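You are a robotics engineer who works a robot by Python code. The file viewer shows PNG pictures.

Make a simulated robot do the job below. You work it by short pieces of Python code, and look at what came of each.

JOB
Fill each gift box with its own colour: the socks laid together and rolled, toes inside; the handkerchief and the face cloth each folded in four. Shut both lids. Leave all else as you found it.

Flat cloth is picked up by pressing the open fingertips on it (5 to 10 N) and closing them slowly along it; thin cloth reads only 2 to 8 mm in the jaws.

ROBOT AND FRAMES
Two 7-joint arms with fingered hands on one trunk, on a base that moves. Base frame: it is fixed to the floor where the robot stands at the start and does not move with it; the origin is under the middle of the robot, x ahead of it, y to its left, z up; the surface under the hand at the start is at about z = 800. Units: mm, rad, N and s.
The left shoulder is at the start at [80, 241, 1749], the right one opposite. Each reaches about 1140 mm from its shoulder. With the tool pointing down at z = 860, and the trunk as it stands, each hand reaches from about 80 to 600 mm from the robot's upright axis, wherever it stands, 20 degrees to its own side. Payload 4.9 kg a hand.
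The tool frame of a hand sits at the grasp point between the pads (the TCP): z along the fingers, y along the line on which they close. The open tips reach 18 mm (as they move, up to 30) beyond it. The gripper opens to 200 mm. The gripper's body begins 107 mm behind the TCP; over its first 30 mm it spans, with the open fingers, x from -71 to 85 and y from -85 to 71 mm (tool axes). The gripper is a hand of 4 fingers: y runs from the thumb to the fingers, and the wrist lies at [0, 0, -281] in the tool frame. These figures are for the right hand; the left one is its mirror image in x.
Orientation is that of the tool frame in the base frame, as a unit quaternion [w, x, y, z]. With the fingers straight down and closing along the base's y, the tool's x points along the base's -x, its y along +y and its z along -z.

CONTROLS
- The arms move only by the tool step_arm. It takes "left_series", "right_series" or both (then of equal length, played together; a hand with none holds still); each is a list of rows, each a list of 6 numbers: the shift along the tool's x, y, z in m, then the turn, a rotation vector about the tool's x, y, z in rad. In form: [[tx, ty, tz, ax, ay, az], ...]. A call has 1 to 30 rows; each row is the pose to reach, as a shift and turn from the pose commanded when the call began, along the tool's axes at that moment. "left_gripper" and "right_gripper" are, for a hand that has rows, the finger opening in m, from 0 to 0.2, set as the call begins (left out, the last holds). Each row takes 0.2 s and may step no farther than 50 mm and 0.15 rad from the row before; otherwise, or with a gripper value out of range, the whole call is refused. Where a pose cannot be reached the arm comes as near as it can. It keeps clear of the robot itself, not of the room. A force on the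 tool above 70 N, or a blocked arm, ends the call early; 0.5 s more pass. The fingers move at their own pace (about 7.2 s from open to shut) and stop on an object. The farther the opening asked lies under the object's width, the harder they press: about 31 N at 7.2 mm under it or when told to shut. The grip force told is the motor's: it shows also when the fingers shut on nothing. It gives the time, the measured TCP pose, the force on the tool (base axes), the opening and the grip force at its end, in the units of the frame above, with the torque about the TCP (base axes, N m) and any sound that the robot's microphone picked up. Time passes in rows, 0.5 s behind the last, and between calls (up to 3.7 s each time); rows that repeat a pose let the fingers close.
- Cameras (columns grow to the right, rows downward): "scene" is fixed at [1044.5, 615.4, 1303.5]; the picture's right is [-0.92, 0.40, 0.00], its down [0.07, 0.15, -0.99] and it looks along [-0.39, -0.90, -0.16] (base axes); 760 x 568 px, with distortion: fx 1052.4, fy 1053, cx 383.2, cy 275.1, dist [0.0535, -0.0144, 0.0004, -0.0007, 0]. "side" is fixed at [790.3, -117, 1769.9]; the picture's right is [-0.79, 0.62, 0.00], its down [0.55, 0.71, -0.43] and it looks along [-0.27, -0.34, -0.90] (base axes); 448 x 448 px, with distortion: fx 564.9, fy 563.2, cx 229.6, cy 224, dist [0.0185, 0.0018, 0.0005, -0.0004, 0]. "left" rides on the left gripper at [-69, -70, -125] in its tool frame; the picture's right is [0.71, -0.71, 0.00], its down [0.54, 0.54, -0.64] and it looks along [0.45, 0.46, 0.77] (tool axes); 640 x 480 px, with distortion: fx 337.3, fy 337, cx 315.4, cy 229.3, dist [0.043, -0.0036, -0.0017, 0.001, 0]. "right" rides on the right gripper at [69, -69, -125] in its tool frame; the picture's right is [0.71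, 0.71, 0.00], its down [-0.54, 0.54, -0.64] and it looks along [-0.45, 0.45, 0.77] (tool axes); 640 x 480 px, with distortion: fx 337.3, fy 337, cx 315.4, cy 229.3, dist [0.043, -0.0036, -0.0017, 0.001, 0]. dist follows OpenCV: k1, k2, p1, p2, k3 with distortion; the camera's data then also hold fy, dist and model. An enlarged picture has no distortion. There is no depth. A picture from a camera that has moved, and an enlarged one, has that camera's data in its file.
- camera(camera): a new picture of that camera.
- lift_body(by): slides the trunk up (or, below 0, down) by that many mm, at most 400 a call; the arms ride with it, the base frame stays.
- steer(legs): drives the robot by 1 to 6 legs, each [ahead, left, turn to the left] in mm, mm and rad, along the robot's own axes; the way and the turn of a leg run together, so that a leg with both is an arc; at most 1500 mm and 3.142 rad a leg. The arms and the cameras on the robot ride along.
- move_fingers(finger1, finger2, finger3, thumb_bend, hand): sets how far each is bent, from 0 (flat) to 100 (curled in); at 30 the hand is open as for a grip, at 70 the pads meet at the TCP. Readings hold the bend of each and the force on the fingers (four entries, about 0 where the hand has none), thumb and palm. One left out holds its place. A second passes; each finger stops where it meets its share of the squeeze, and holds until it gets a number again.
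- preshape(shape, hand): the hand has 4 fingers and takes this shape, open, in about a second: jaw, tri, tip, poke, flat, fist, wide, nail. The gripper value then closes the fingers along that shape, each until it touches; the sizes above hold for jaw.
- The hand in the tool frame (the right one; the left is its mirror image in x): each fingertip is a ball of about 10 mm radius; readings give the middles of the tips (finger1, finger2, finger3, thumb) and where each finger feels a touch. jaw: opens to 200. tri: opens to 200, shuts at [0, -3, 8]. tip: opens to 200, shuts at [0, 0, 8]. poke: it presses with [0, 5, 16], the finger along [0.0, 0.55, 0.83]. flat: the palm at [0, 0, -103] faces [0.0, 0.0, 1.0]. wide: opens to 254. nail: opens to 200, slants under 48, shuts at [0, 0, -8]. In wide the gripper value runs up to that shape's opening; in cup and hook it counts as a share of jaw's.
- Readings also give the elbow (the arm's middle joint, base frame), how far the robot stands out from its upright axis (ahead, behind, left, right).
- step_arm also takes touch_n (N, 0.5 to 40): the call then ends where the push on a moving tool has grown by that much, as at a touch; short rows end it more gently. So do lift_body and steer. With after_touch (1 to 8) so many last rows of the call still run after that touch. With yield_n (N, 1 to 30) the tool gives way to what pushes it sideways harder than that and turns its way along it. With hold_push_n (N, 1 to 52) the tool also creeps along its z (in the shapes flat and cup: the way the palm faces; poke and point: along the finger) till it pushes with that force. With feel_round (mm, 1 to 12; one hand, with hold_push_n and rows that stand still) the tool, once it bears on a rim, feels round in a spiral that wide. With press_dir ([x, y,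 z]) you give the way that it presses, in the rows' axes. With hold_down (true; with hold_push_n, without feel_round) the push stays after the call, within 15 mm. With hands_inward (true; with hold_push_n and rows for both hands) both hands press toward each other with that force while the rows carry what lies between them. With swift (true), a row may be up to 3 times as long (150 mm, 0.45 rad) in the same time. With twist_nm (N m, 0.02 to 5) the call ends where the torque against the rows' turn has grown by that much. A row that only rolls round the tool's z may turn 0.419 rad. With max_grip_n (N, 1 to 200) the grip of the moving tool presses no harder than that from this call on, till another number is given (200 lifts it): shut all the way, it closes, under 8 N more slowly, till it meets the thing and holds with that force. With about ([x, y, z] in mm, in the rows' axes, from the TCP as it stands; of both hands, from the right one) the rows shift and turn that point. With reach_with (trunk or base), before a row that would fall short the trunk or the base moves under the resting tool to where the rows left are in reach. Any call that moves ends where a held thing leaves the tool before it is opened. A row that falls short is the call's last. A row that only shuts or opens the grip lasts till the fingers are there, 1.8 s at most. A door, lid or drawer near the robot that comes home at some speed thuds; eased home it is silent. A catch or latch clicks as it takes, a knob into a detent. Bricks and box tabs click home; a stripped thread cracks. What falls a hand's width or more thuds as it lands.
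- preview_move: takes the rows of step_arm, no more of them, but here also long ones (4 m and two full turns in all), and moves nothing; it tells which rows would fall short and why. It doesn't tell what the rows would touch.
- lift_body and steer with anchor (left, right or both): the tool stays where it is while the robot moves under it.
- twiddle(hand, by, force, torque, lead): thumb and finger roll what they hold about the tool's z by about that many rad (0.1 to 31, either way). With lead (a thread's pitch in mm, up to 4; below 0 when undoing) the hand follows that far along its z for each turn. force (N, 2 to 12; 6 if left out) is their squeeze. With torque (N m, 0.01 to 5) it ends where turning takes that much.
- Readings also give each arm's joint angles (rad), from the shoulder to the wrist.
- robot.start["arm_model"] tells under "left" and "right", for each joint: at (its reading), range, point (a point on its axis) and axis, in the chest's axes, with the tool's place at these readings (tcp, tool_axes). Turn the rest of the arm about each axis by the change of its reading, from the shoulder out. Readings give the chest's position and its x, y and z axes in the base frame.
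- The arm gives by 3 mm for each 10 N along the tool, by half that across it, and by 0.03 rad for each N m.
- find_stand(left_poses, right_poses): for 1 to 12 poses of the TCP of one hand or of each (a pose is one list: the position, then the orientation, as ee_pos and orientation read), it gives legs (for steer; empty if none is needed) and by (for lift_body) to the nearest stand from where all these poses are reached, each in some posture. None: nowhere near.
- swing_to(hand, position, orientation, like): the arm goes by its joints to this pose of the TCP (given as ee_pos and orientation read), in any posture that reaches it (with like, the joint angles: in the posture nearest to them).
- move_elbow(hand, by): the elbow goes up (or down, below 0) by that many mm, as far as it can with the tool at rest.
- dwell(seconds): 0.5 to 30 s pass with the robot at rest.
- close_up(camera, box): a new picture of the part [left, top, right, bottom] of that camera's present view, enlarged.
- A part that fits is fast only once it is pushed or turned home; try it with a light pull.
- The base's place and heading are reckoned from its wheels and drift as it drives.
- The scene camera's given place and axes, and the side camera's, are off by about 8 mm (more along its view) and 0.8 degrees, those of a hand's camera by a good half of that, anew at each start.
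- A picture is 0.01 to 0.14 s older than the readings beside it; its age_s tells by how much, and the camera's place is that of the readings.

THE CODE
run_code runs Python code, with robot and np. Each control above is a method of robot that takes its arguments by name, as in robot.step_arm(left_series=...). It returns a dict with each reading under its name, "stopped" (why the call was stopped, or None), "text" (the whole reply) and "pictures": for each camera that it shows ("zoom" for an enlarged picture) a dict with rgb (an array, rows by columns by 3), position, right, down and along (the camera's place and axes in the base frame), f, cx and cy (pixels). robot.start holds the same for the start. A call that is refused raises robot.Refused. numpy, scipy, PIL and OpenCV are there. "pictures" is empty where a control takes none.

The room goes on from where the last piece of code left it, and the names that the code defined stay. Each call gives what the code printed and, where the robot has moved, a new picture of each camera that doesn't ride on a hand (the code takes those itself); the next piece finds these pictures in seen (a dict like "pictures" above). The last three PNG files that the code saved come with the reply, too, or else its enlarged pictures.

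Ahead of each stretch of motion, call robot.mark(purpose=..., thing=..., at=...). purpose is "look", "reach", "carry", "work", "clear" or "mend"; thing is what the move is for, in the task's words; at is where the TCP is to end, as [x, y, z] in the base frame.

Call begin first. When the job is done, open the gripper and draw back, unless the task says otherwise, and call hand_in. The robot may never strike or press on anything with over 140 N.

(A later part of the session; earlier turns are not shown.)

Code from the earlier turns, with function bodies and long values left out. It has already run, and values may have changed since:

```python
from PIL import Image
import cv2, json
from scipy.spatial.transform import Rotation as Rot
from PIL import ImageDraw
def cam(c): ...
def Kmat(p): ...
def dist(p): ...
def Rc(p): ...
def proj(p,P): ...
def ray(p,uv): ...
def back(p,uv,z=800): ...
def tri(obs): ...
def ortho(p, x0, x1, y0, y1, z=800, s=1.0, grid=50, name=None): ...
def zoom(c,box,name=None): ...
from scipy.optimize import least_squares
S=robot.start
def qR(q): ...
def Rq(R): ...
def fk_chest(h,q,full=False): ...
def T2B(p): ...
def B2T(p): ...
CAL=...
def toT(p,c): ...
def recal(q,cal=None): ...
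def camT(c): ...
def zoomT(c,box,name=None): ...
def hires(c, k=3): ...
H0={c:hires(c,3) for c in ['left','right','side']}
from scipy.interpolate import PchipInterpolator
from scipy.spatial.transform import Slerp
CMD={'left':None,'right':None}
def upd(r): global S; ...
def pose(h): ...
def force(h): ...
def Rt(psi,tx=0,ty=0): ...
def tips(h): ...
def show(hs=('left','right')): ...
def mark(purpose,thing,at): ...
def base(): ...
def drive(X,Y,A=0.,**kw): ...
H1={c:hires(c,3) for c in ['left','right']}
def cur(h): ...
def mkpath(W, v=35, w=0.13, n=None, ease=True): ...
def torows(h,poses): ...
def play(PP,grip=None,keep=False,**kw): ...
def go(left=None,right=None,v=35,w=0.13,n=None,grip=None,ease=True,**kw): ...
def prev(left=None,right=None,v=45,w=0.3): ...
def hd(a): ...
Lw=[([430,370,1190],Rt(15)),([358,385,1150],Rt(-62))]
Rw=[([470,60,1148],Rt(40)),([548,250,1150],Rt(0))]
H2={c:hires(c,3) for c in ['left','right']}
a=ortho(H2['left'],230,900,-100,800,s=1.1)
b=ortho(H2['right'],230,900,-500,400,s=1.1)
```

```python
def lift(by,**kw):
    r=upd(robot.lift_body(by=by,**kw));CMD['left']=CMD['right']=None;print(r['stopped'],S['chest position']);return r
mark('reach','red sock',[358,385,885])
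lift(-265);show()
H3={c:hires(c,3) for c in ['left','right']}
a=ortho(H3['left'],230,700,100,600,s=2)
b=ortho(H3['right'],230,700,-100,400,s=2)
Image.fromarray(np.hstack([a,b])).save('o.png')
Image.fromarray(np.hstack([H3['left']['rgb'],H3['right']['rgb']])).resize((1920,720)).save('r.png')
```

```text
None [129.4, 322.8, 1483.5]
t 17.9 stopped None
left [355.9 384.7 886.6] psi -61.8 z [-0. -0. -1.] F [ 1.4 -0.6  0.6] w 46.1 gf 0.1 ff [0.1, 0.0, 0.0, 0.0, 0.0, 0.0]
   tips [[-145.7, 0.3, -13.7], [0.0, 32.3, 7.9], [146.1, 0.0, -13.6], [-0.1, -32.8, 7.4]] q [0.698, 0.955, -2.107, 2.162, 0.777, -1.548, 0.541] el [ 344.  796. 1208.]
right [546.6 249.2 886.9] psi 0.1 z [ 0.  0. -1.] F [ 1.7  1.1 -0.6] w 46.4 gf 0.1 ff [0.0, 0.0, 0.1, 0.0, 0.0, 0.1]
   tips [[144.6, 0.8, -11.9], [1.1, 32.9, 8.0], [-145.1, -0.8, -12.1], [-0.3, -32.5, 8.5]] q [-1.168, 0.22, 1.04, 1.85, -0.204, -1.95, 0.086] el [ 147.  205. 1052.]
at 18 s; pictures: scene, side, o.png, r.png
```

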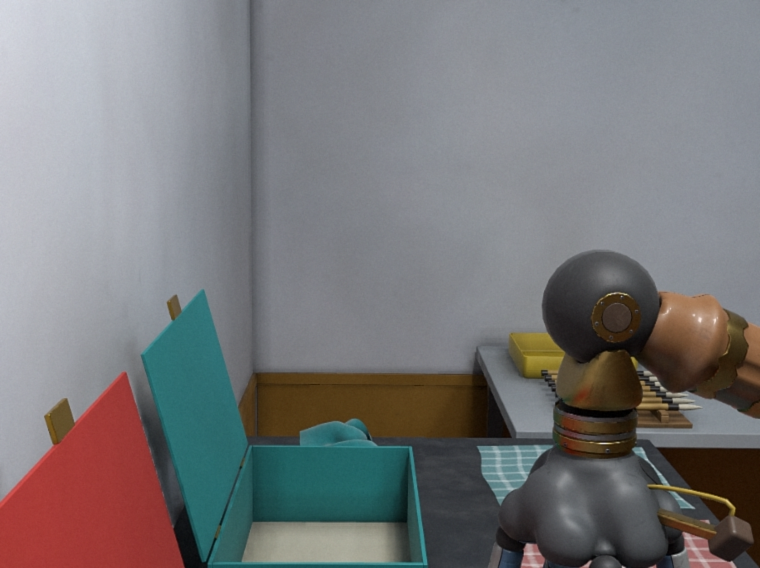

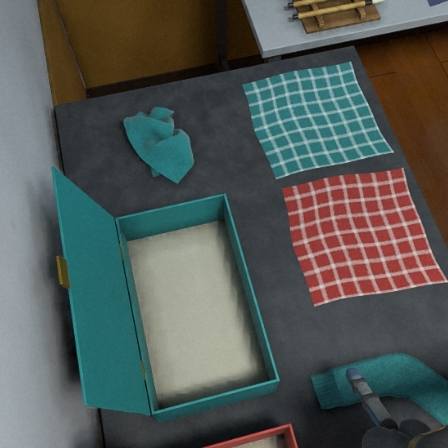

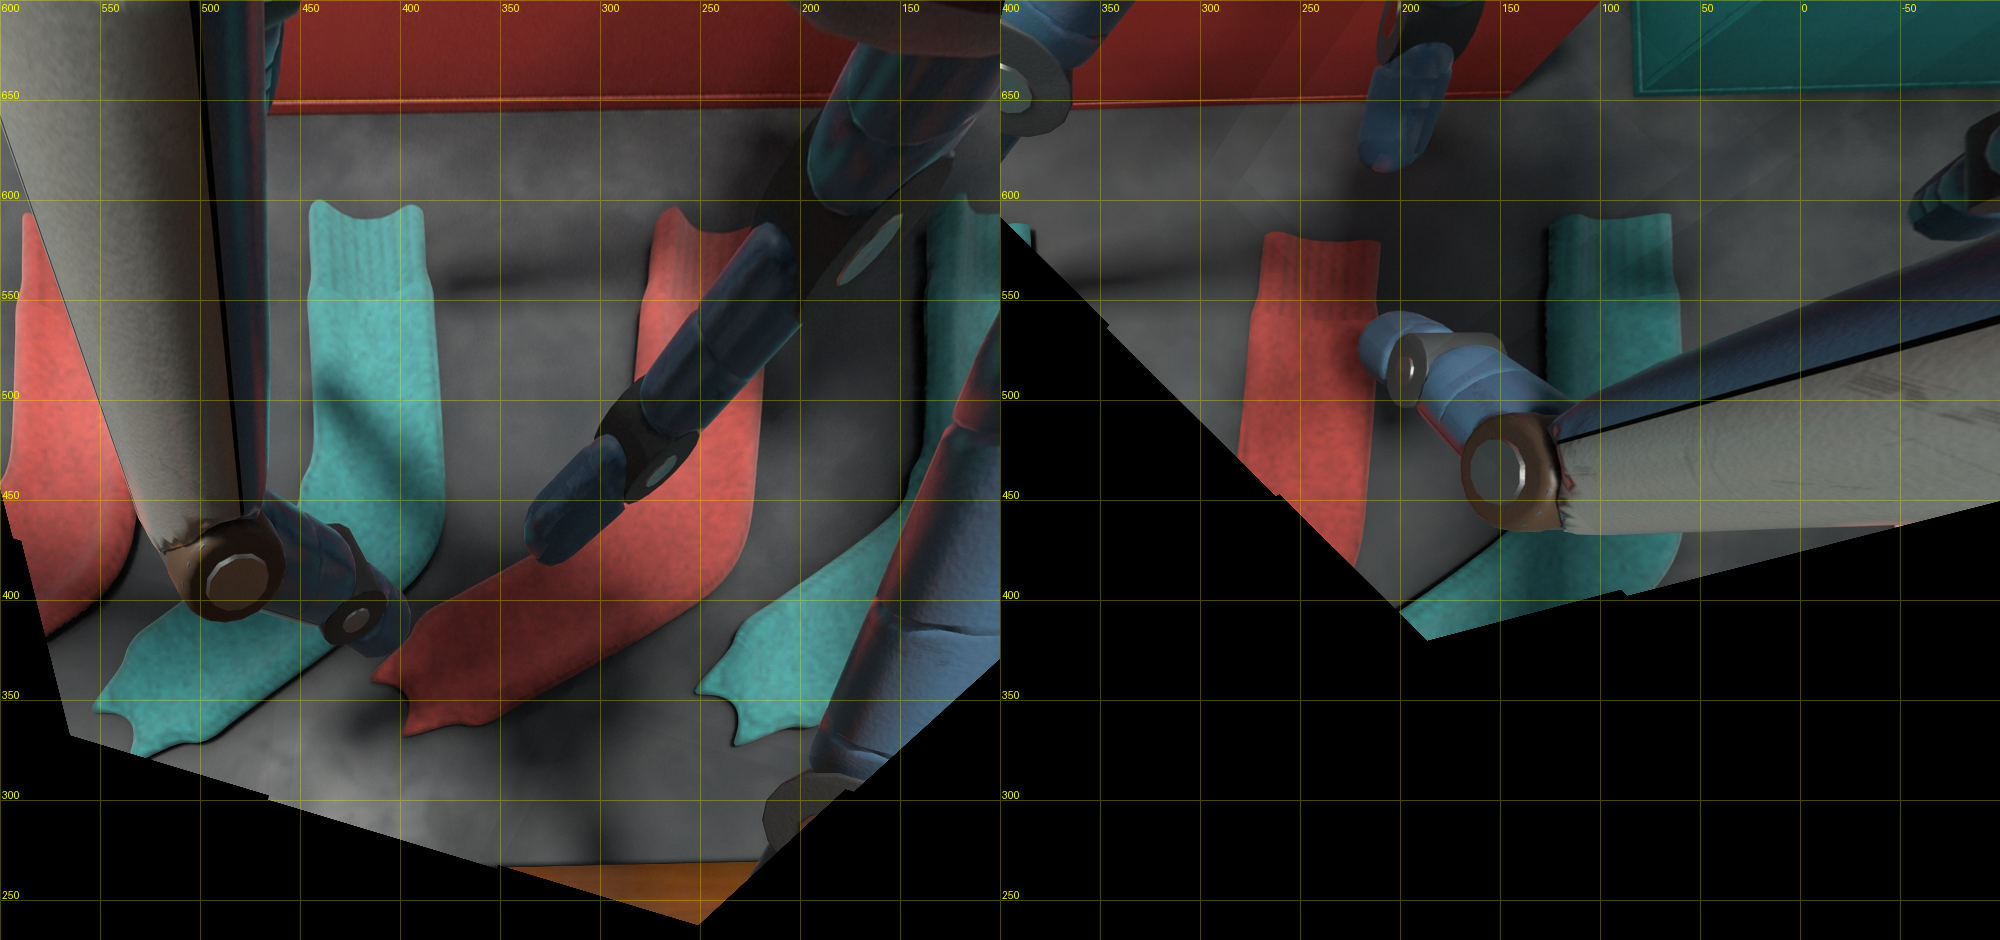

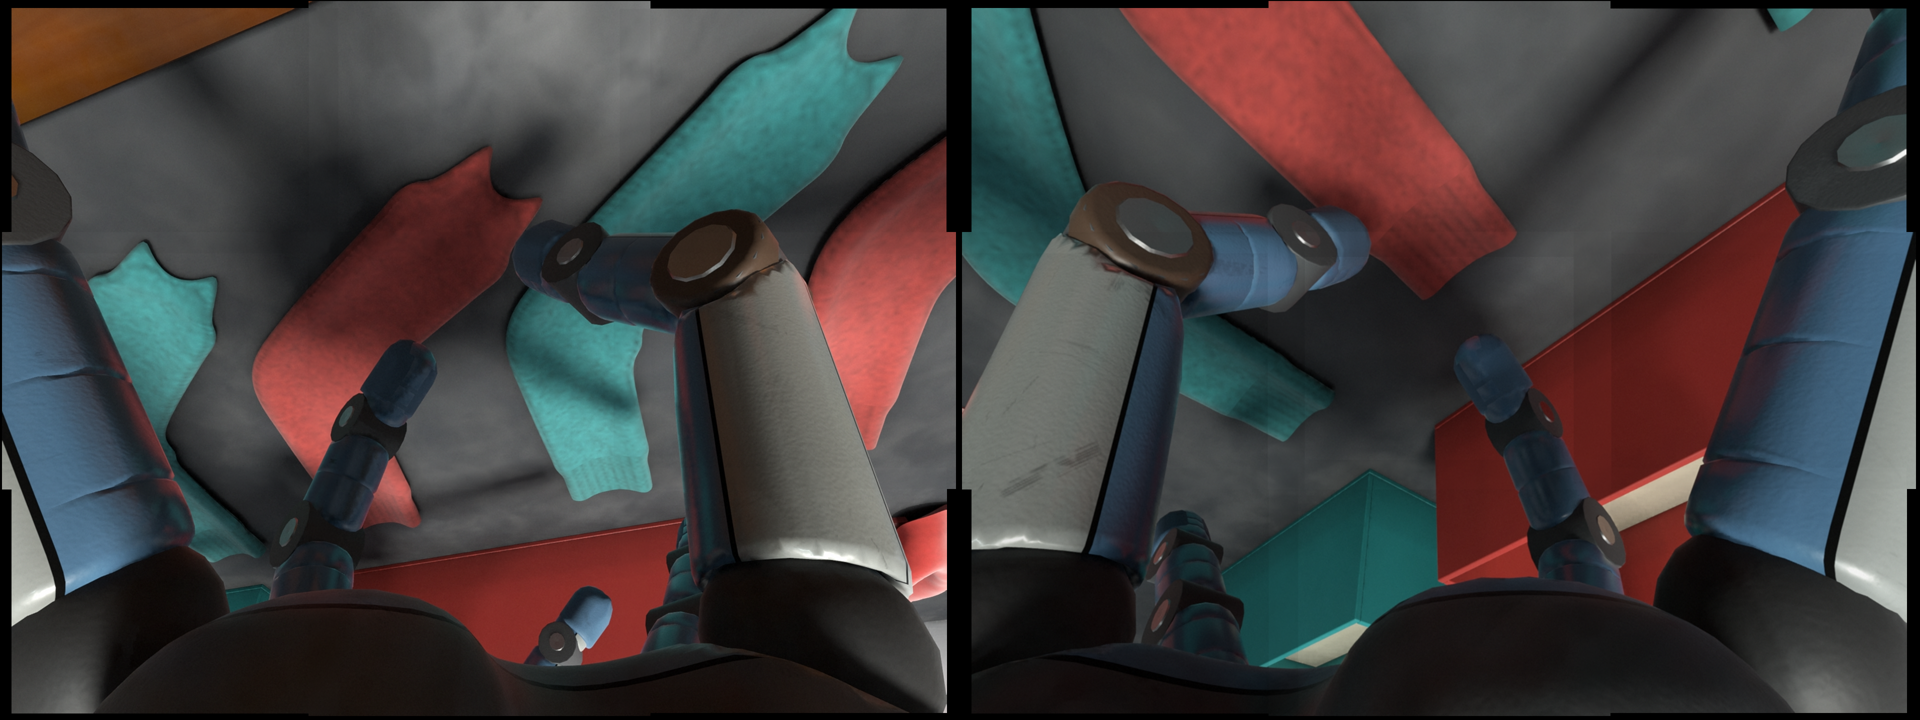

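```python
def feat(p,box,z,s=1.5):
    im=ortho(p,*box,z=z,s=s,grid=0).astype(np.float32)
    g=np.log(im.mean(2)+8);valid=(im.sum(2)>12).astype(np.uint8)
    d=cv2.GaussianBlur(g,(0,0),1.2*s)-cv2.GaussianBlur(g,(0,0),5*s)
    mx=im.max(2);mn=im.min(2);sat=(mx-mn)/(mx+1)
    return d,valid,sat,im
def match(pa,pb,box,z=800,s=1.5,half=22,srch=18,step=25,thr=0.72):
    A,va,sa,ia=feat(pa,box,z,s);B,vb,sb,ib=feat(pb,box,z,s)
    x0,x1,y0,y1=box;h=int(half*s);m=int(srch*s);out=[]
    for r in range(h+m,A.shape[0]-h-m,int(step*s)):
        for c in range(h+m,A.shape[1]-h-m,int(step*s)):
            sl=np.s_[r-h:r+h,c-h:c+h]
            if va[sl].min()==0 or vb[sl].min()==0: continue
            if np.percentile(sa[sl],99)>0.17: continue
            Tm=A[sl]
            if Tm.std()<0.002 or np.abs(Tm).max()>0.12: continue
            R=cv2.matchTemplate(B[r-h-m:r+h+m,c-h-m:c+h+m],Tm,cv2.TM_CCOEFF_NORMED)
            _,v,_,(j,i)=cv2.minMaxLoc(R)
            if v<thr or i in(0,2*m) or j in (0,2*m): continue
            R2=R.copy();cv2.circle(R2,(j,i),int(5*s),-1,-1)
            if R2.max()>v-0.12: continue
            di=.5*(R[i-1,j]-R[i+1,j])/(R[i-1,j]-2*v+R[i+1,j]);dj=.5*(R[i,j-1]-R[i,j+1])/(R[i,j-1]-2*v+R[i,j+1])
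            Pa=[x1-r/s,y1-c/s,z];Pb=[x1-(r+i+di-m)/s,y1-(c+j+dj-m)/s,z]
            out.append((proj(pa,Pa)[0],proj(pb,Pb)[0]))
    return np.array(out)
V={'l0':H0['left'],'r0':H0['right'],'l1':H1['left'],'r1':H1['right'],'l2':H2['left'],'r2':H2['right'],'l3':H3['left'],'r3':H3['right'],'s':H1['side']}
box=(250,680,-620,760);MM={}
ks=list(V)
for i,a in enumerate(ks):
    for b in ks[i+1:]:
        m=match(V[a],V[b],box,thr=0.6)
        if len(m)>2: MM[a,b]=m
print({k:len(v) for k,v in MM.items()})
```

```text
{('l0', 'r0'): 14, ('l0', 'l1'): 43, ('l0', 'r1'): 24, ('l0', 'l2'): 7, ('l0', 'r2'): 7, ('l0', 's'): 9, ('r0', 'l1'): 4, ('r0', 'r1'): 32, ('r0', 'l2'): 9, ('r0', 'r2'): 3, ('r0', 's'): 3, ('l1', 'r1'): 10, ('l1', 'l2'): 15, ('r1', 'l2'): 20, ('r1', 'r2'): 19, ('r1', 's'): 17, ('l2', 'r2'): 17, ('l2', 'l3'): 7, ('l2', 'r3'): 3, ('l2', 's'): 3, ('r2', 's'): 3, ('l3', 'r3'): 4}
at 18 s; pictures: none, as the robot has not moved
```

```python
def drifted(q,d):
    q=dict(q);R=Rot.from_euler('z',d[2]).as_matrix()
    q['position']=R@q['position']+[d[0],d[1],0]
    for k in ['right','down','along']: q[k]=R@q[k]
    return q
def unpack(x):
    cal={'left':(x[0:3],x[3:6]/1000),'right':(x[6:9],x[9:12]/1000),'side':(x[12:15],x[15:18]/1000)}
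    d=[x[18],x[19],x[20]/1000]
    W={}
    for k,q in V.items():
        q=recal(q,cal)
        if k in('l0','r0','s'): q=drifted(q,d)
        W[k]=q
    return cal,d,W,800+x[21]
def resid(x,pri=True):
    cal,d,W,z=unpack(x);r=[]
    for (a,b),m in MM.items():
        r.append((back(W[a],m[:,0],z)-back(W[b],m[:,1],z))[:,:2].ravel()/0.7)
    if pri: r.append(x/np.r_[[3]*3,[6]*3,[3]*3,[6]*3,[6]*3,[10]*3,10,10,30,8])
    return np.concatenate(r)
sol=least_squares(resid,np.zeros(22),loss='soft_l1')
sol=least_squares(resid,sol.x,loss='cauchy')
print(sol.x.round(1));e=np.abs(resid(sol.x,False))*.7;print(np.percentile(e,[50,80,90,95]))
print(np.sqrt(np.diag(np.linalg.inv(sol.jac.T@sol.jac))).round(1))
cal,DR,W,ZT=unpack(sol.x)
a=ortho(W['l1'],230,700,50,760,z=ZT+4,s=2,grid=0);b=ortho(W['l2'],230,700,50,760,z=ZT+4,s=2,grid=0);c=ortho(W['r1'],230,700,50,760,z=ZT+4,s=2,grid=0)
Image.fromarray(((a.astype(int)+b+c)/3).astype(np.uint8)).save('o.png')
ortho(W['l1'],230,700,50,760,z=ZT+6,s=2.5,grid=25,name='o2.png')
```

```text
[  1.7  -4.9  -5.6   9.1   2.8   0.2   4.1  -1.5  -0.8  -0.1 -10.5  -5.8
  -0.6   1.2  -4.5  -1.9  -1.7   7.4   2.7  -0.5  12.5  -2.8]
[0.25743482 0.62299197 0.98090867 1.21856925]
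[0.4 2.2 2.5 0.9 0.7 0.4 0.4 2.1 2.5 0.5 0.6 0.3 4.3 5.  3.5 4.8 4.1 1.8
 0.1 0.2 0.4 3.3]
at 18 s; pictures: o.png, o2.png
```

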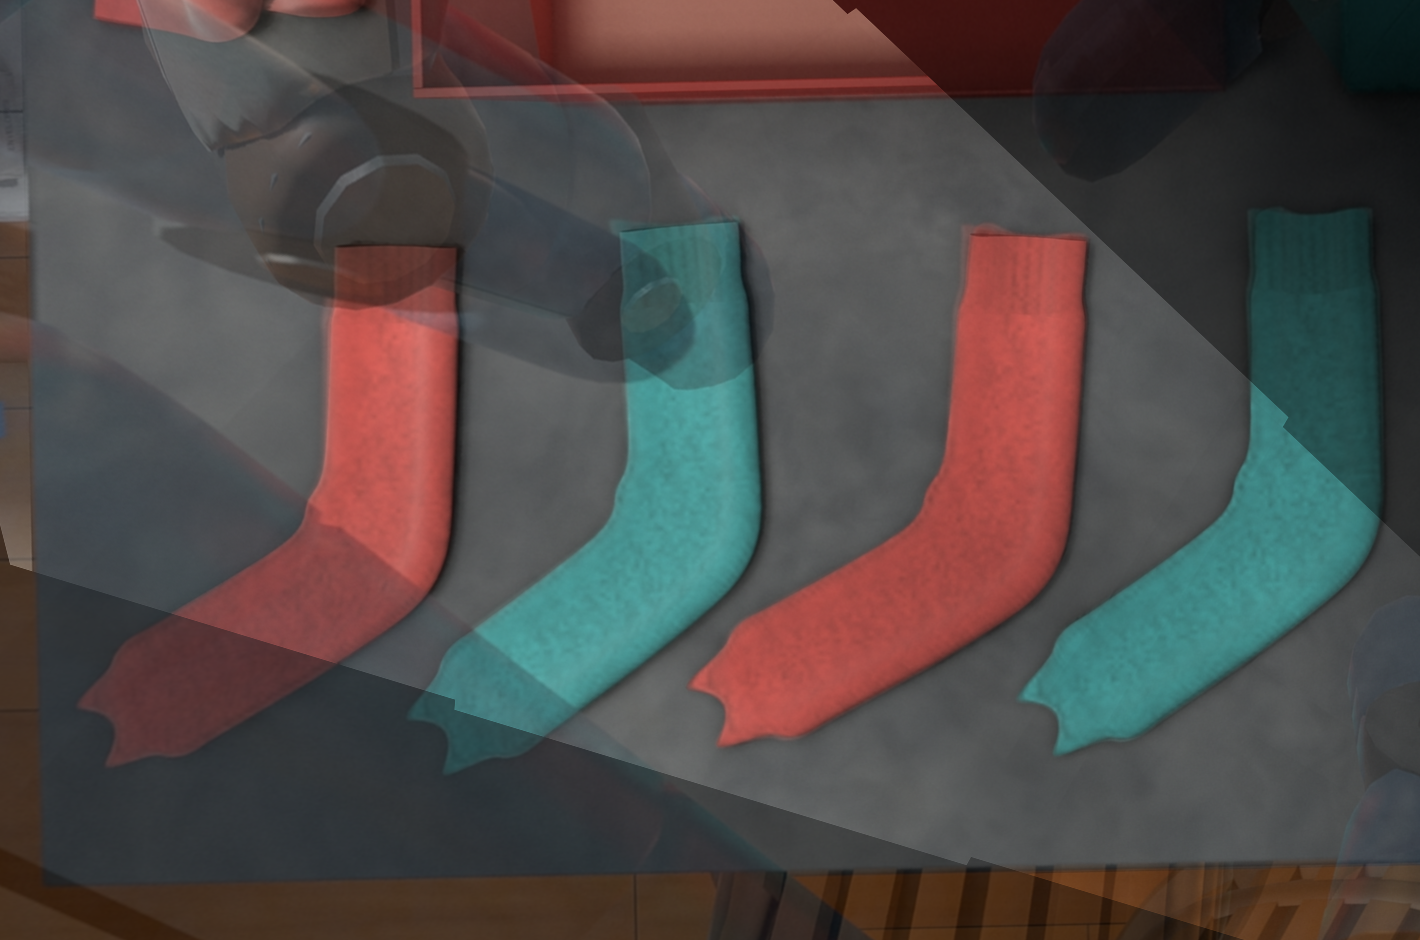

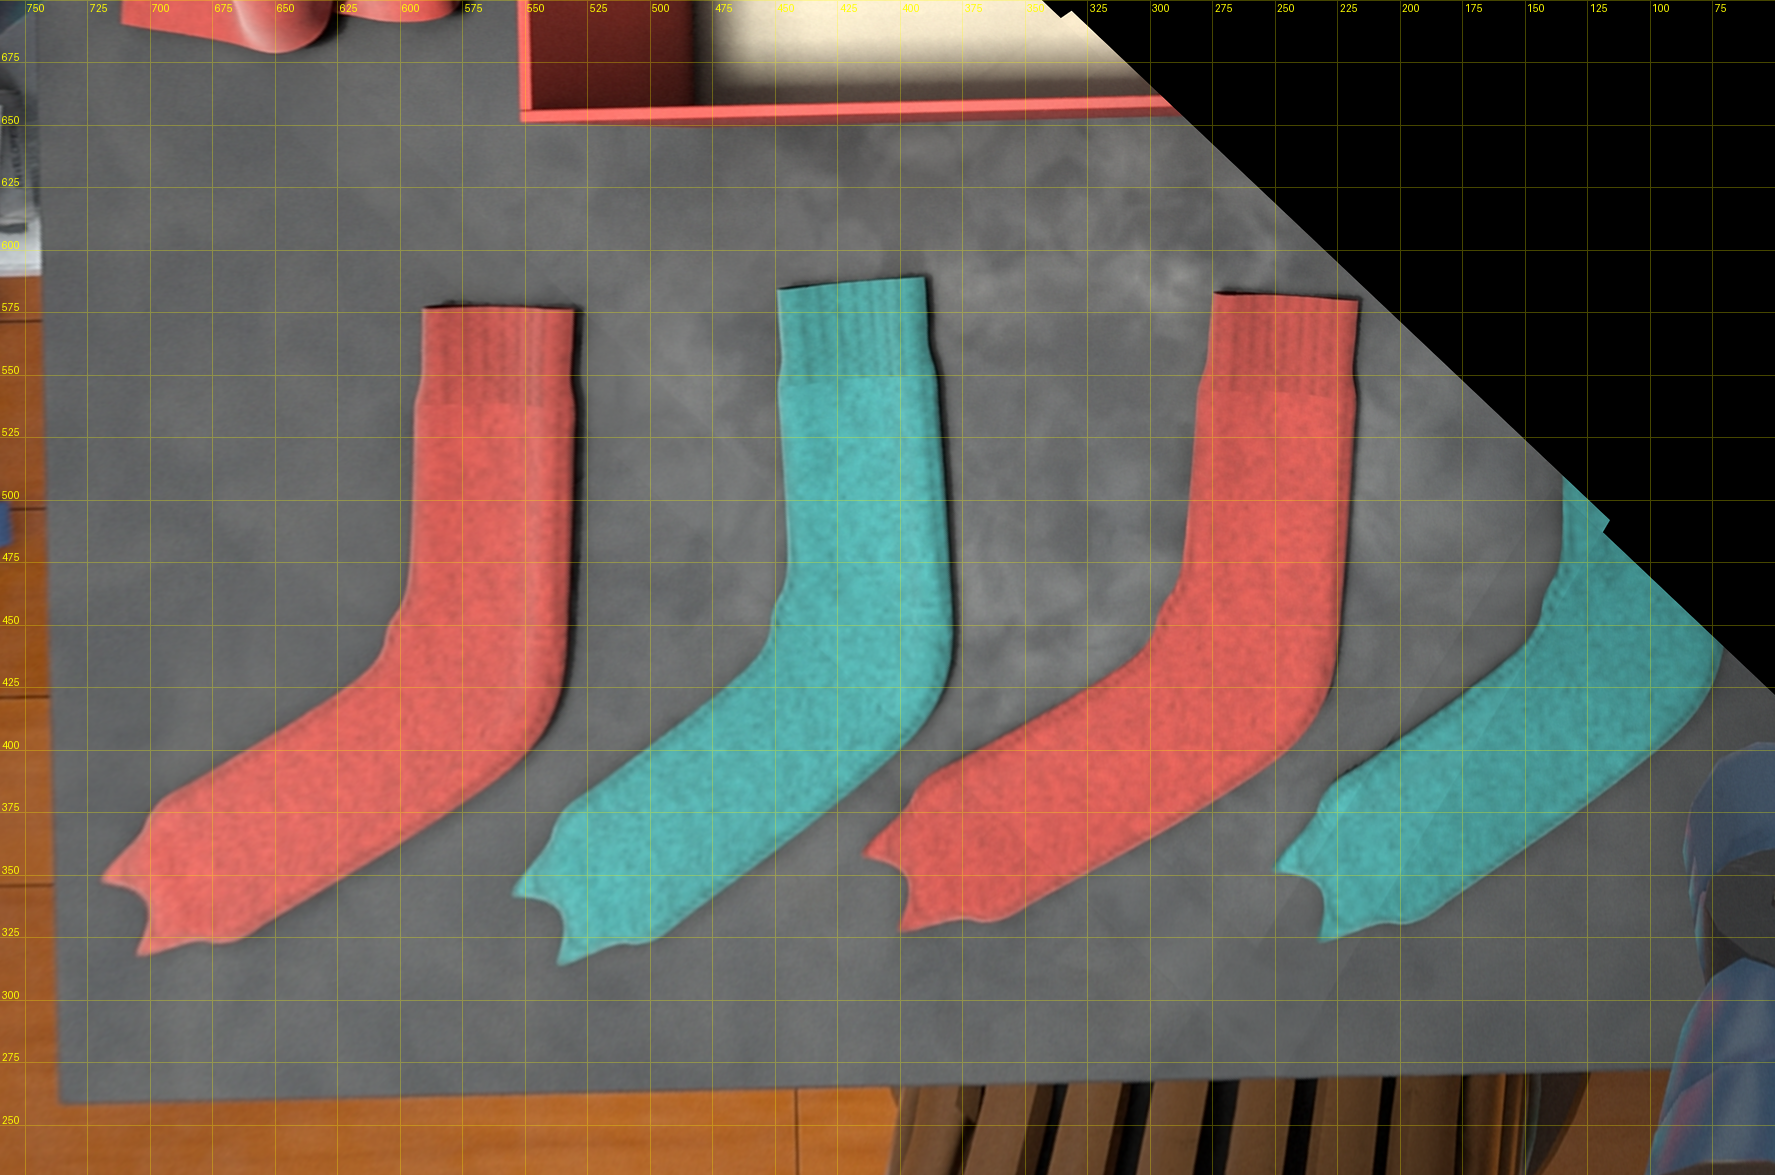

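```python
CAL.update(cal)
mark('reach','red sock',[362,363,820])
go([([362,363,850],Rt(-48)),([362,363,833],Rt(-45))],[([543,248,850],Rt(-12)),([543,248,833],Rt(-15))],v=25,grip={'left':43,'right':43})
def still(hs,n): return {h:[cur(h)]*n for h in hs}
r=play(still(['left','right'],8),hold_push_n=7)
show()
def snap(k=1,name='r.png',cs=('left','right')):
    P={c:(camT(c) if k==1 else hires(c,k)) for c in cs}
    Image.fromarray(np.hstack([np.array(Image.fromarray(P[c]['rgb']).resize((960,720),Image.LANCZOS)) for c in cs])).save(name)
    return P
P=snap()
```

```text
left joints allow a turn about the tool's z of: [4.363, -2.967]
right joints allow a turn about the tool's z of: [1.92, -3.491]
left joints allow a turn about the tool's z of: [4.363, -2.967]
right joints allow a turn about the tool's z of: [2.094, -3.491]
t 21.4 stopped None
left [362.4 363.1 820.2] psi -45.2 z [-0.  0. -1.] F [-1.8  0.7  7.8] w 42.8 gf 0.0 ff [0.0, 0.1, 0.1, 0.1, 0.0, 0.1]
   tips [[-142.9, -0.2, -11.0], [-0.1, 28.9, 7.5], [146.1, -0.1, -12.9], [0.1, -30.7, 8.2]] q [0.702, 0.81, -2.115, 1.991, 0.667, -1.515, 0.724] el [ 311.  769. 1160.]
right [542.8 248.5 820.1] psi -15.3 z [ 0. -0. -1.] F [-1.  -0.8  4.9] w 43.6 gf 0.0 ff [0.0, 0.1, 0.0, 0.1, 0.0, 0.0]
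   tips [[144.6, 0.8, -11.9], [-0.3, 30.9, 8.5], [-145.1, -0.8, -12.1], [-0.1, -31.1, 7.8]] q [-1.23, 0.166, 1.089, 1.731, -0.15, -1.801, 0.405] el [ 133.  184. 1046.]
at 21 s; pictures: scene, side, r.png
```

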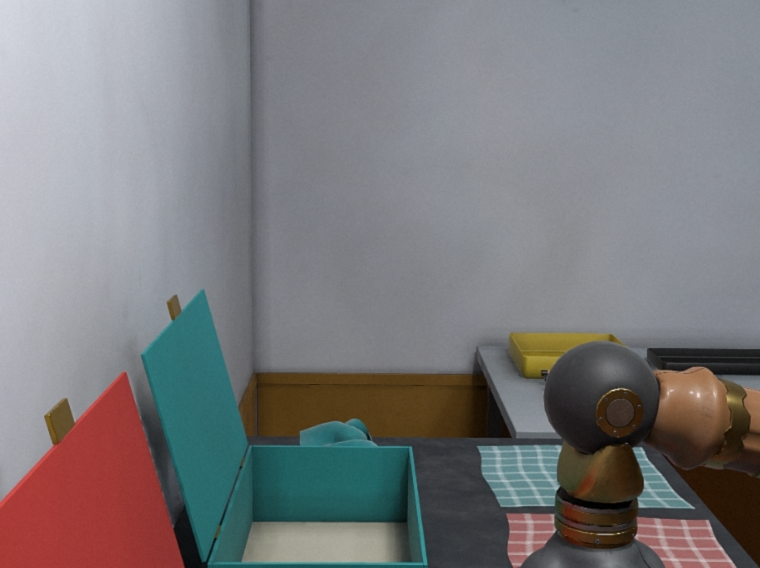

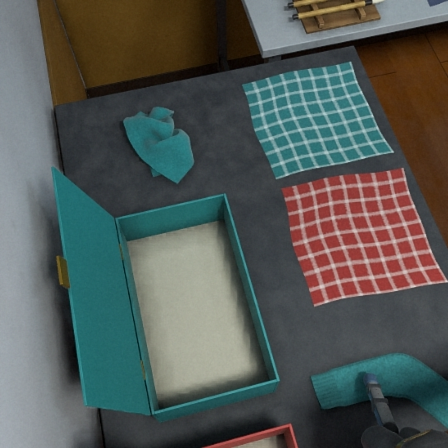

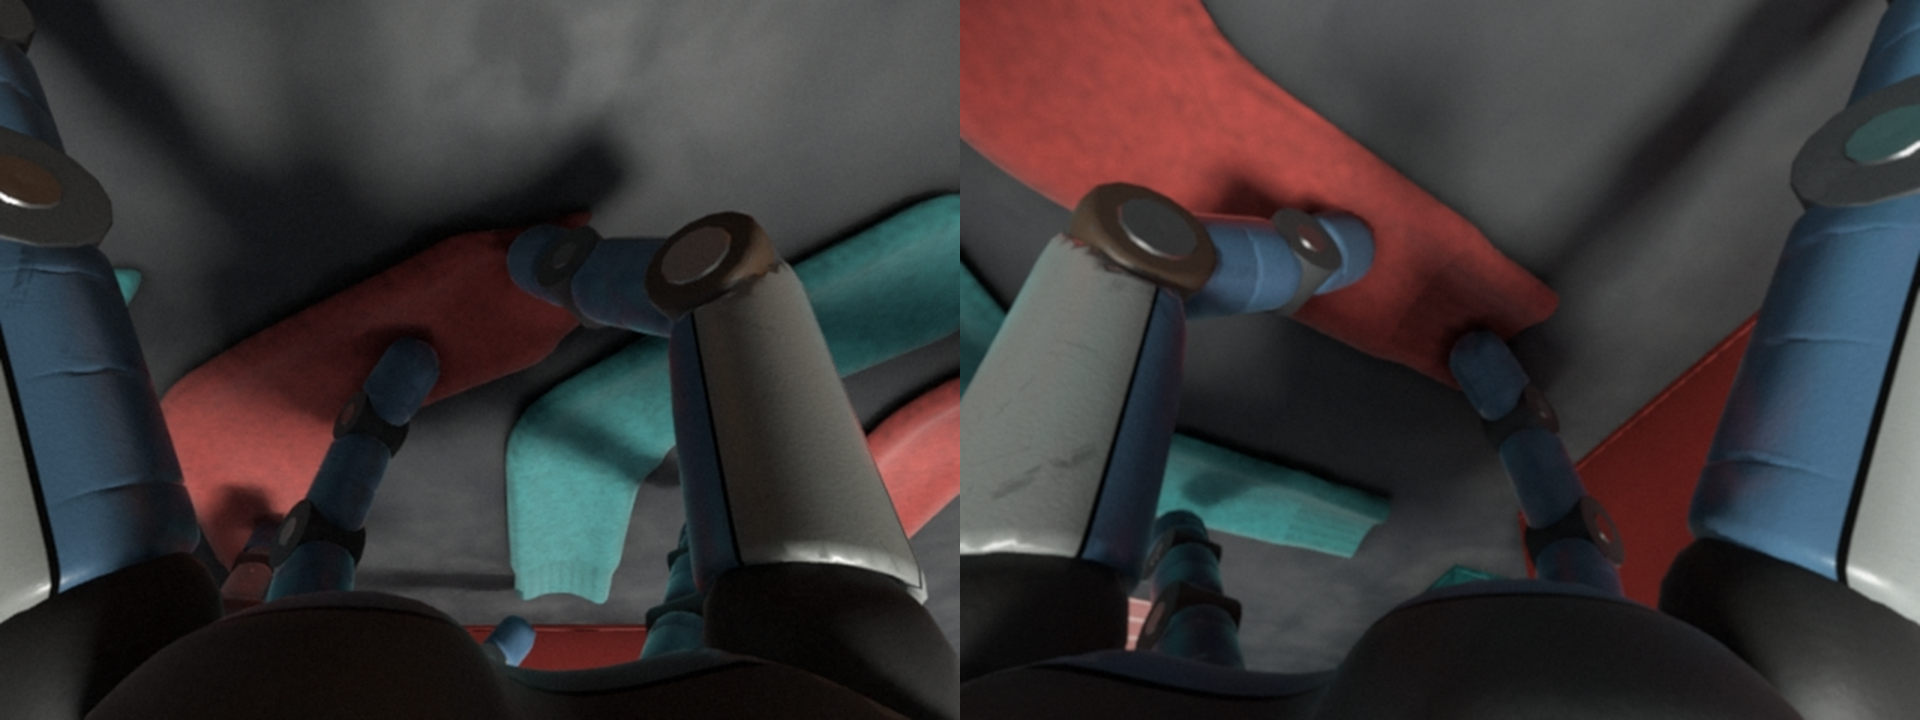

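```python
def slide(h,d,n,extra=0):
    p,R=cur(h);d=np.asarray(d,float)
    return [(p+d*min(1,(i+1)/n),R) for i in range(n+extra)]
_play=play
import io,contextlib
def play(*a,**k):
    f=io.StringIO()
    with contextlib.redirect_stdout(f): r=_play(*a,**k)
    for l in f.getvalue().split('\n'):
        if l and 'joints allow a turn' not in l: print(l)
    return r
mark('reach','red sock',[375,350,820])
r=play({'left':slide('left',hd(-45)*17,6,3),'right':slide('right',-hd(-15)*17,6,3)},grip={'left':0,'right':0},hold_push_n=7)
show()
P=snap()
```

```text
t 23.7 stopped None
left [374.4 350.7 820.9] psi -45.2 z [ 0.  0. -1.] F [-0.8 -0.7  6.4] w 0.0 gf 30.4 ff [0.0, 0.0, 0.0, 0.0, 0.0, 0.0]
   tips [[-133.5, 0.7, -3.2], [-1.7, 12.3, 8.0], [137.5, -0.5, -5.2], [0.2, -7.0, 8.0]] q [0.665, 0.799, -2.07, 1.958, 0.677, -1.518, 0.71] el [ 316.  757. 1157.]
right [526.8 252.6 820.5] psi -15.3 z [ 0.  0. -1.] F [-0.2 -0.3  7.8] w 0.0 gf 30.6 ff [0.1, 0.1, 0.0, 0.0, 0.0, 0.1]
   tips [[135.7, 0.2, -4.2], [0.5, 8.8, 7.8], [-135.5, 0.1, -4.7], [-0.3, -9.2, 8.0]] q [-1.283, 0.108, 1.08, 1.77, -0.098, -1.813, 0.473] el [ 123.  163. 1041.]
at 24 s; pictures: scene, side, r.png
```

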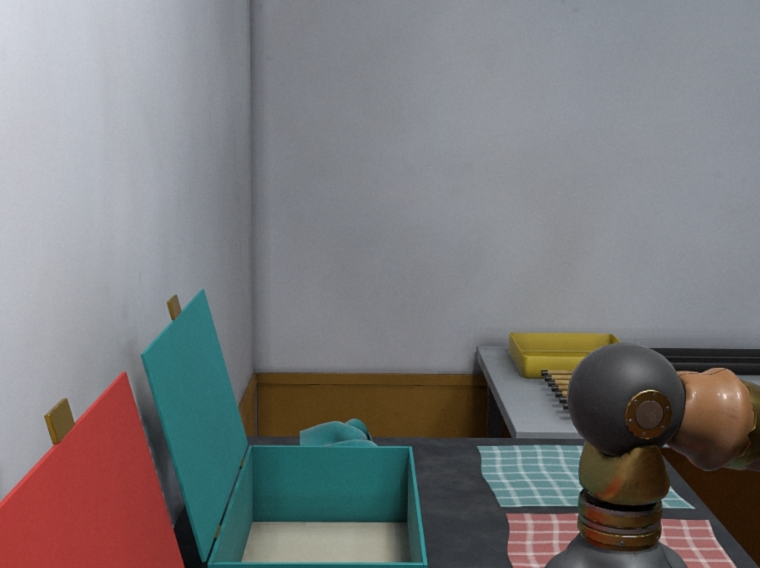

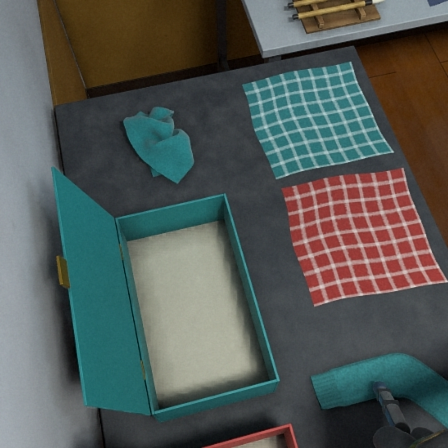

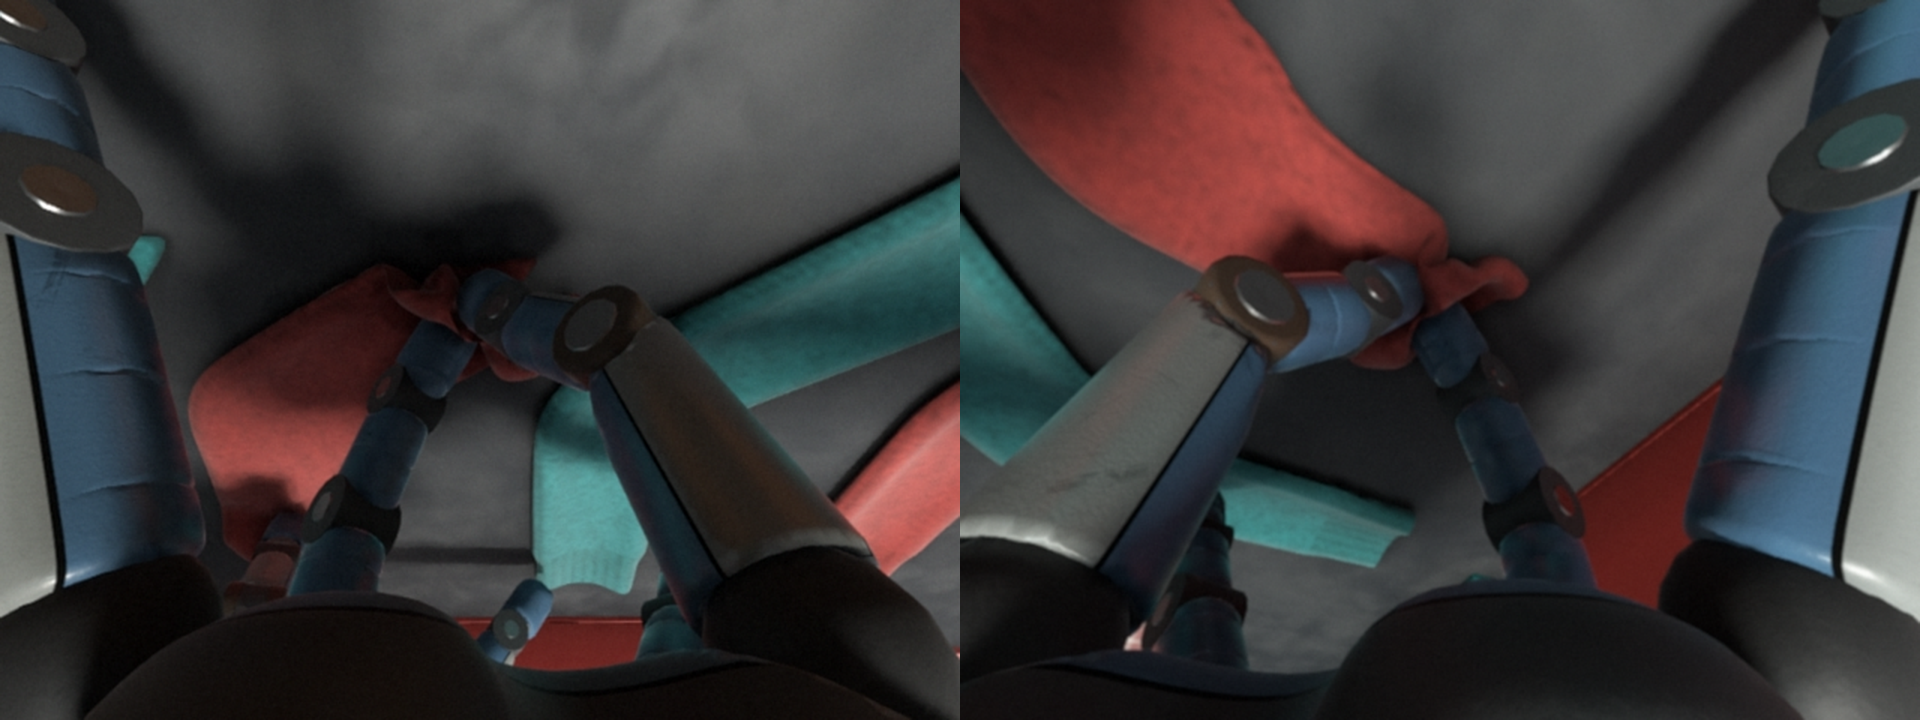

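```python
mark('carry','red sock',[367,654,830])
pl,Rl=cur('left');pr,Rr=cur('right')
go([(pl+[0,0,35],Rl),(pl+[0,25,90],Rl)],[(pr+[0,0,35],Rr),(pr+[0,25,90],Rr)],v=18)
show();P=snap(2)
```

```text
t 25.9 stopped None
left [373.9 376.1 908. ] psi -45.2 z [ 0.  0. -1.] F [-1.3  0.5  1.5] w 0.0 gf 31.1 ff [0.0, 0.0, 0.1, 0.0, 0.0, 0.1]
   tips [[-115.5, 0.4, 6.1], [-1.7, 12.3, 8.0], [116.0, -0.7, 5.8], [-0.1, -8.6, 8.2]] q [0.723, 0.867, -2.002, 2.159, 0.766, -1.669, 0.74] el [ 324.  787. 1181.]
right [526.4 278.1 908.2] psi -15.1 z [ 0. -0. -1.] F [ 1.7 -0.1 -0.9] w 0.0 gf 31.3 ff [0.1, 0.1, 0.1, 0.1, 0.0, 0.1]
   tips [[116.1, 0.9, 6.8], [0.5, 8.8, 7.8], [-115.1, 0.6, 6.4], [-0.3, -9.2, 8.0]] q [-1.232, 0.208, 1.019, 1.911, -0.197, -2.009, 0.429] el [ 138.  205. 1051.]
at 27 s; pictures: scene, side, r.png
```

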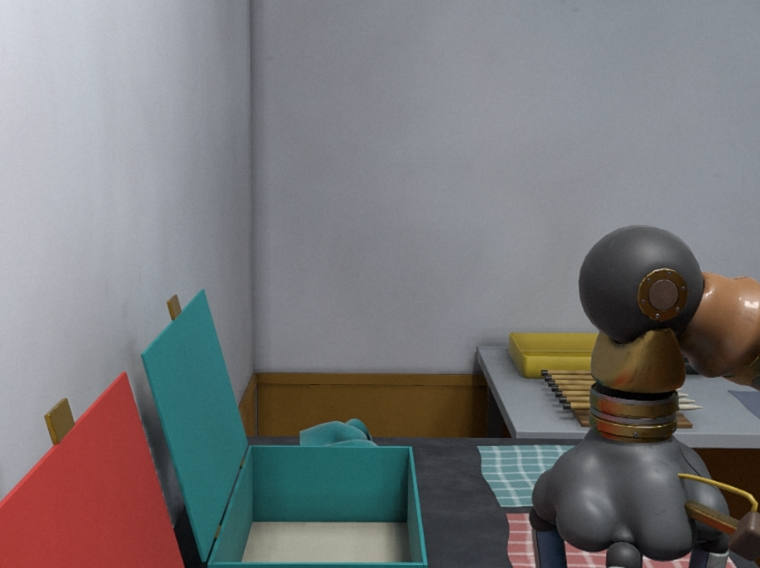

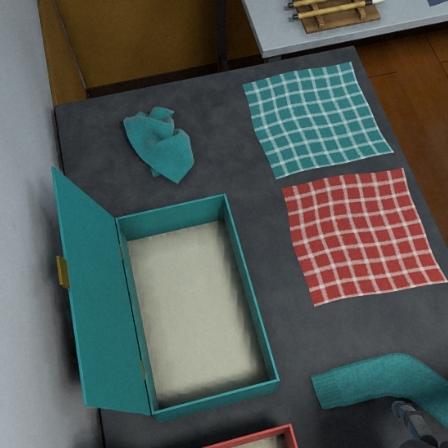

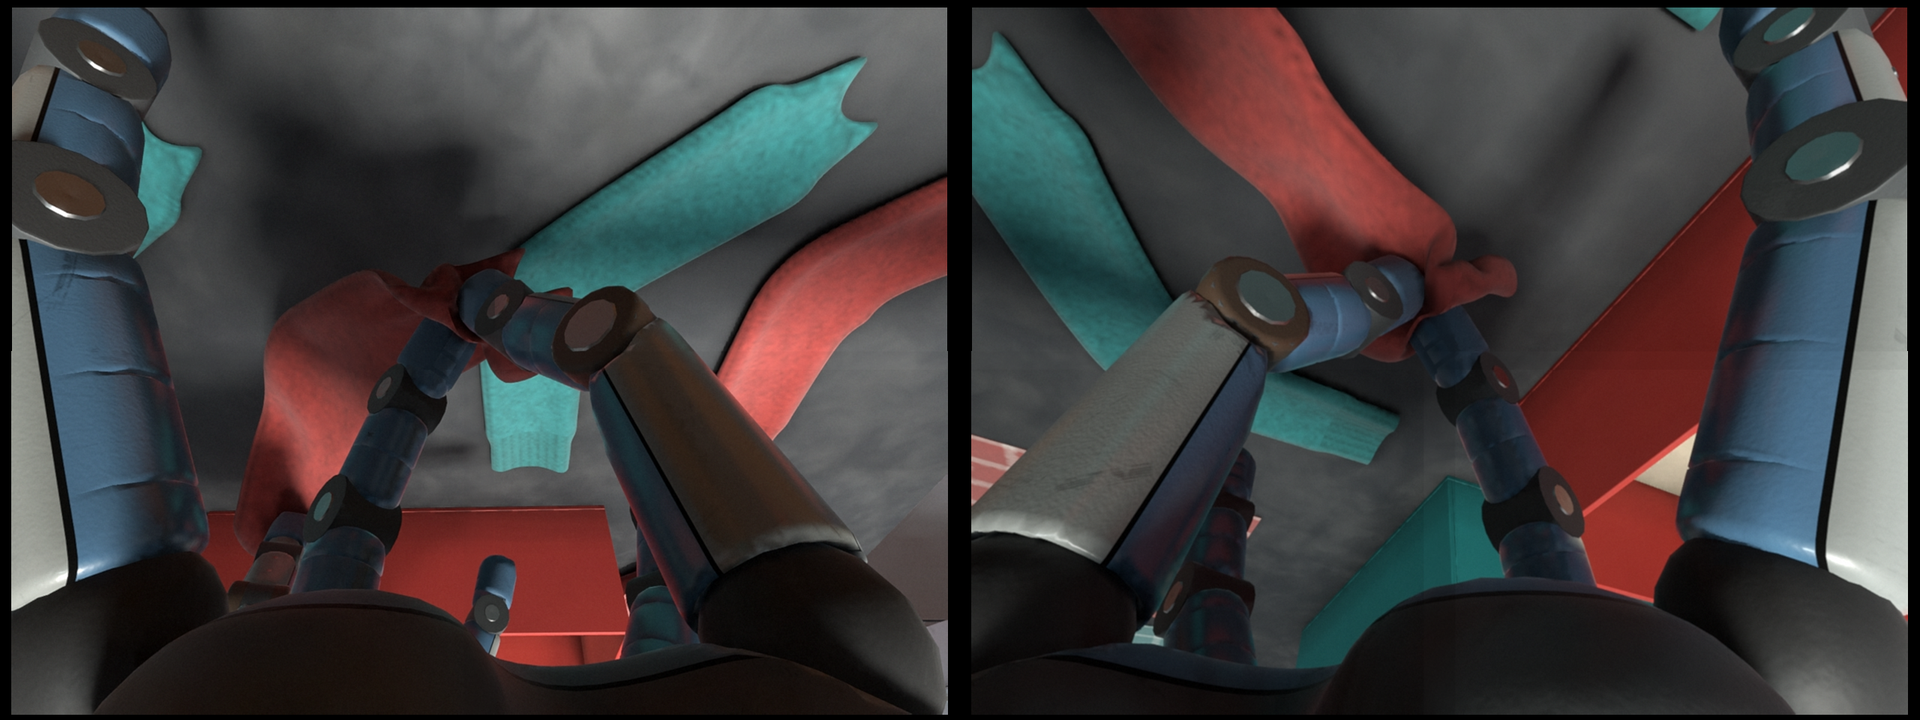

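```python
print(S['left_bend'],S['right_bend'])
def px(p,uv): # pixel in the 960x720 snap -> pixel in p
    k=p['rgb'].shape[1]/960;return (np.array(uv,float)+.5)*k-.5
A=pose('left')[0]-[0,0,16];B=pose('right')[0]-[0,0,16]
A0=np.array([374.4,350.7,804]);B0=np.array([526.8,252.6,804]);Hh=np.array([410,237,804.])
e=(B0-A0)/np.linalg.norm(B0-A0);s_=(Hh-A0)@e;n=Hh-A0-s_*e;rad=np.linalg.norm(n);n/=rad;print(s_,rad,n)
I=Image.fromarray(P['left']['rgb']);d=ImageDraw.Draw(I)
for a in range(0,100,10):
    X=A+s_*e+rad*(np.cos(np.radians(a))*n-np.sin(np.radians(a))*np.array([0,0,1]));u=proj(P['left'],X)[0];d.ellipse([u[0]-3,u[1]-3,u[0]+3,u[1]+3],fill='yellow');d.text(u+5,str(a),fill='yellow')
I.save('a.png')
```

```text
[26.0, 69.0, 26.0, 70.0] [26.0, 70.0, 26.0, 70.0]
91.47565947175015 76.33645082271252 [-0.54125944 -0.84085565  0.        ]
at 27 s; pictures: a.png
```

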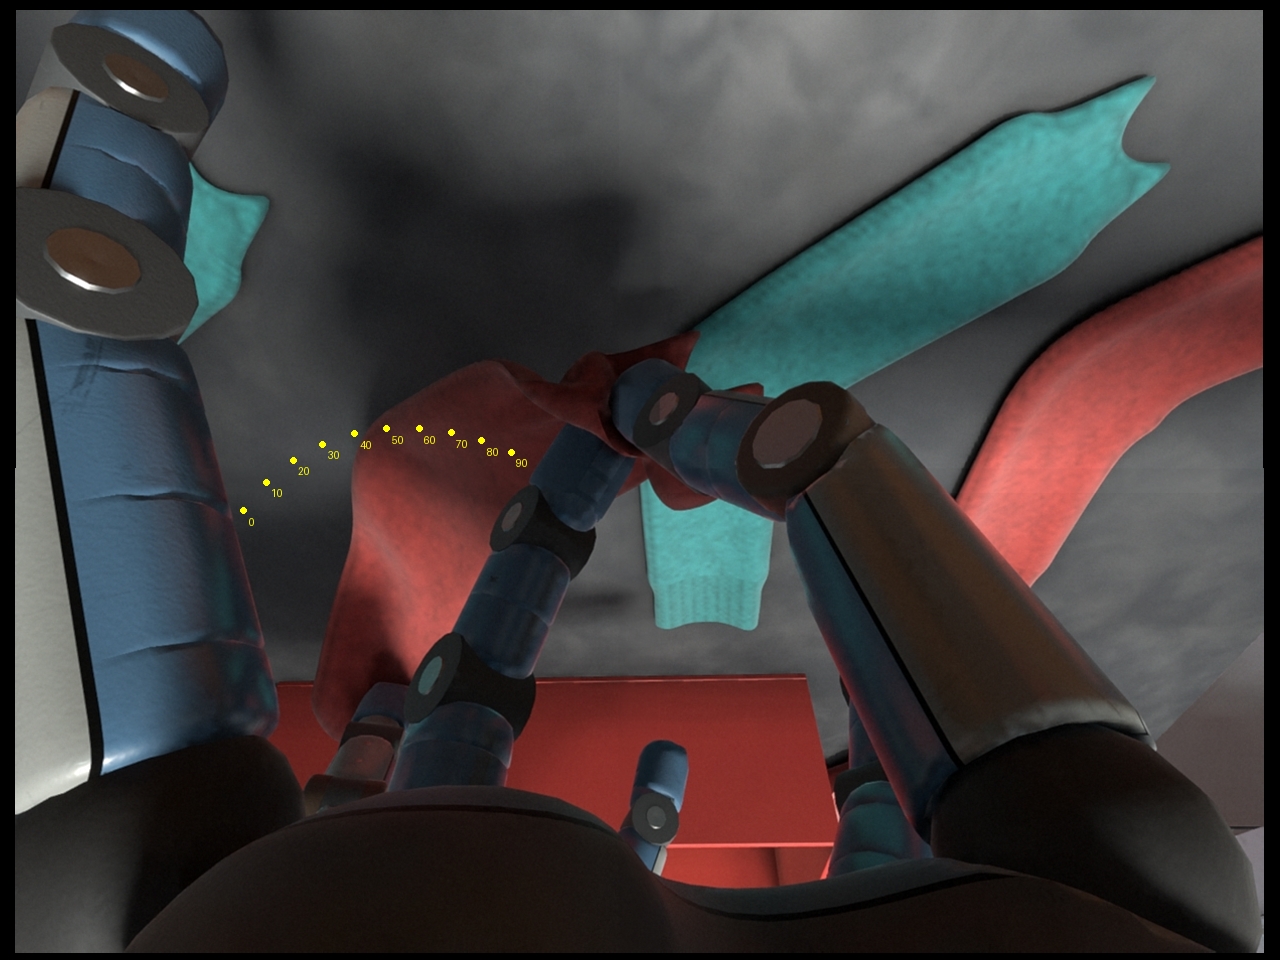

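```python
nn=Rot.from_euler('z',2.6,degrees=True).apply(n)
def layway(p,R):
    p=np.array(p,float)
    return [(p+[-5,-150,92],R),(p+nn*20+[0,-12,78],R),(p+nn*18+[0,0,50],R),(p+nn*5+[0,0,26],R),(p,R)]
Lw=layway([366.7,655.7,828],Rt(-42.5));Rw=layway([523.4,564.6,828],Rt(-12.6))
r=prev(Lw,Rw)
if 'every row is in reach' in r['text']:
    go(Lw,Rw,v=22);show();P=snap(2)
```

```text
every row is in reach
left fingertips at the last pose, as now bent (base frame): [[495.0, 406.0, 819.0], [605.0, 441.0, 818.0], [706.0, 499.0, 820.0], [597.0, 460.0, 817.0]]
right fingertips at the last pose, as now bent (base frame): [[775.0, 399.0, 819.0], [714.0, 301.0, 817.0], [638.0, 213.0, 820.0], [699.0, 311.0, 817.0]]
!! off right 3.0
t 34.9 stopped None
left [366.3 656.5 825.4] psi -42.3 z [ 0.  0. -1.] F [-1.3  0.1  1.7] w 0.0 gf 31.0 ff [0.0, 0.0, 0.0, 0.0, 0.0, 0.0]
   tips [[-115.5, 0.4, 6.1], [-1.7, 12.3, 8.0], [116.0, -0.7, 5.8], [-0.1, -8.6, 8.2]] q [1.34, 1.164, -2.37, 2.133, 0.747, -1.218, 0.356] el [ 166.  975. 1280.]
right [522.7 565.  825.1] psi -12.5 z [ 0.  0. -1.] F [ 1.2 -1.5  1. ] w 0.0 gf 31.6 ff [0.0, 0.1, 0.0, 0.0, 0.0, 0.0]
   tips [[116.1, 0.9, 6.8], [0.5, 8.8, 7.8], [-115.1, 0.6, 6.4], [-0.3, -9.2, 8.0]] q [-1.288, 0.546, 0.859, 1.272, -0.403, -1.641, 0.721] el [ 165.  347. 1116.]
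at 36 s; pictures: scene, side, r.png
```

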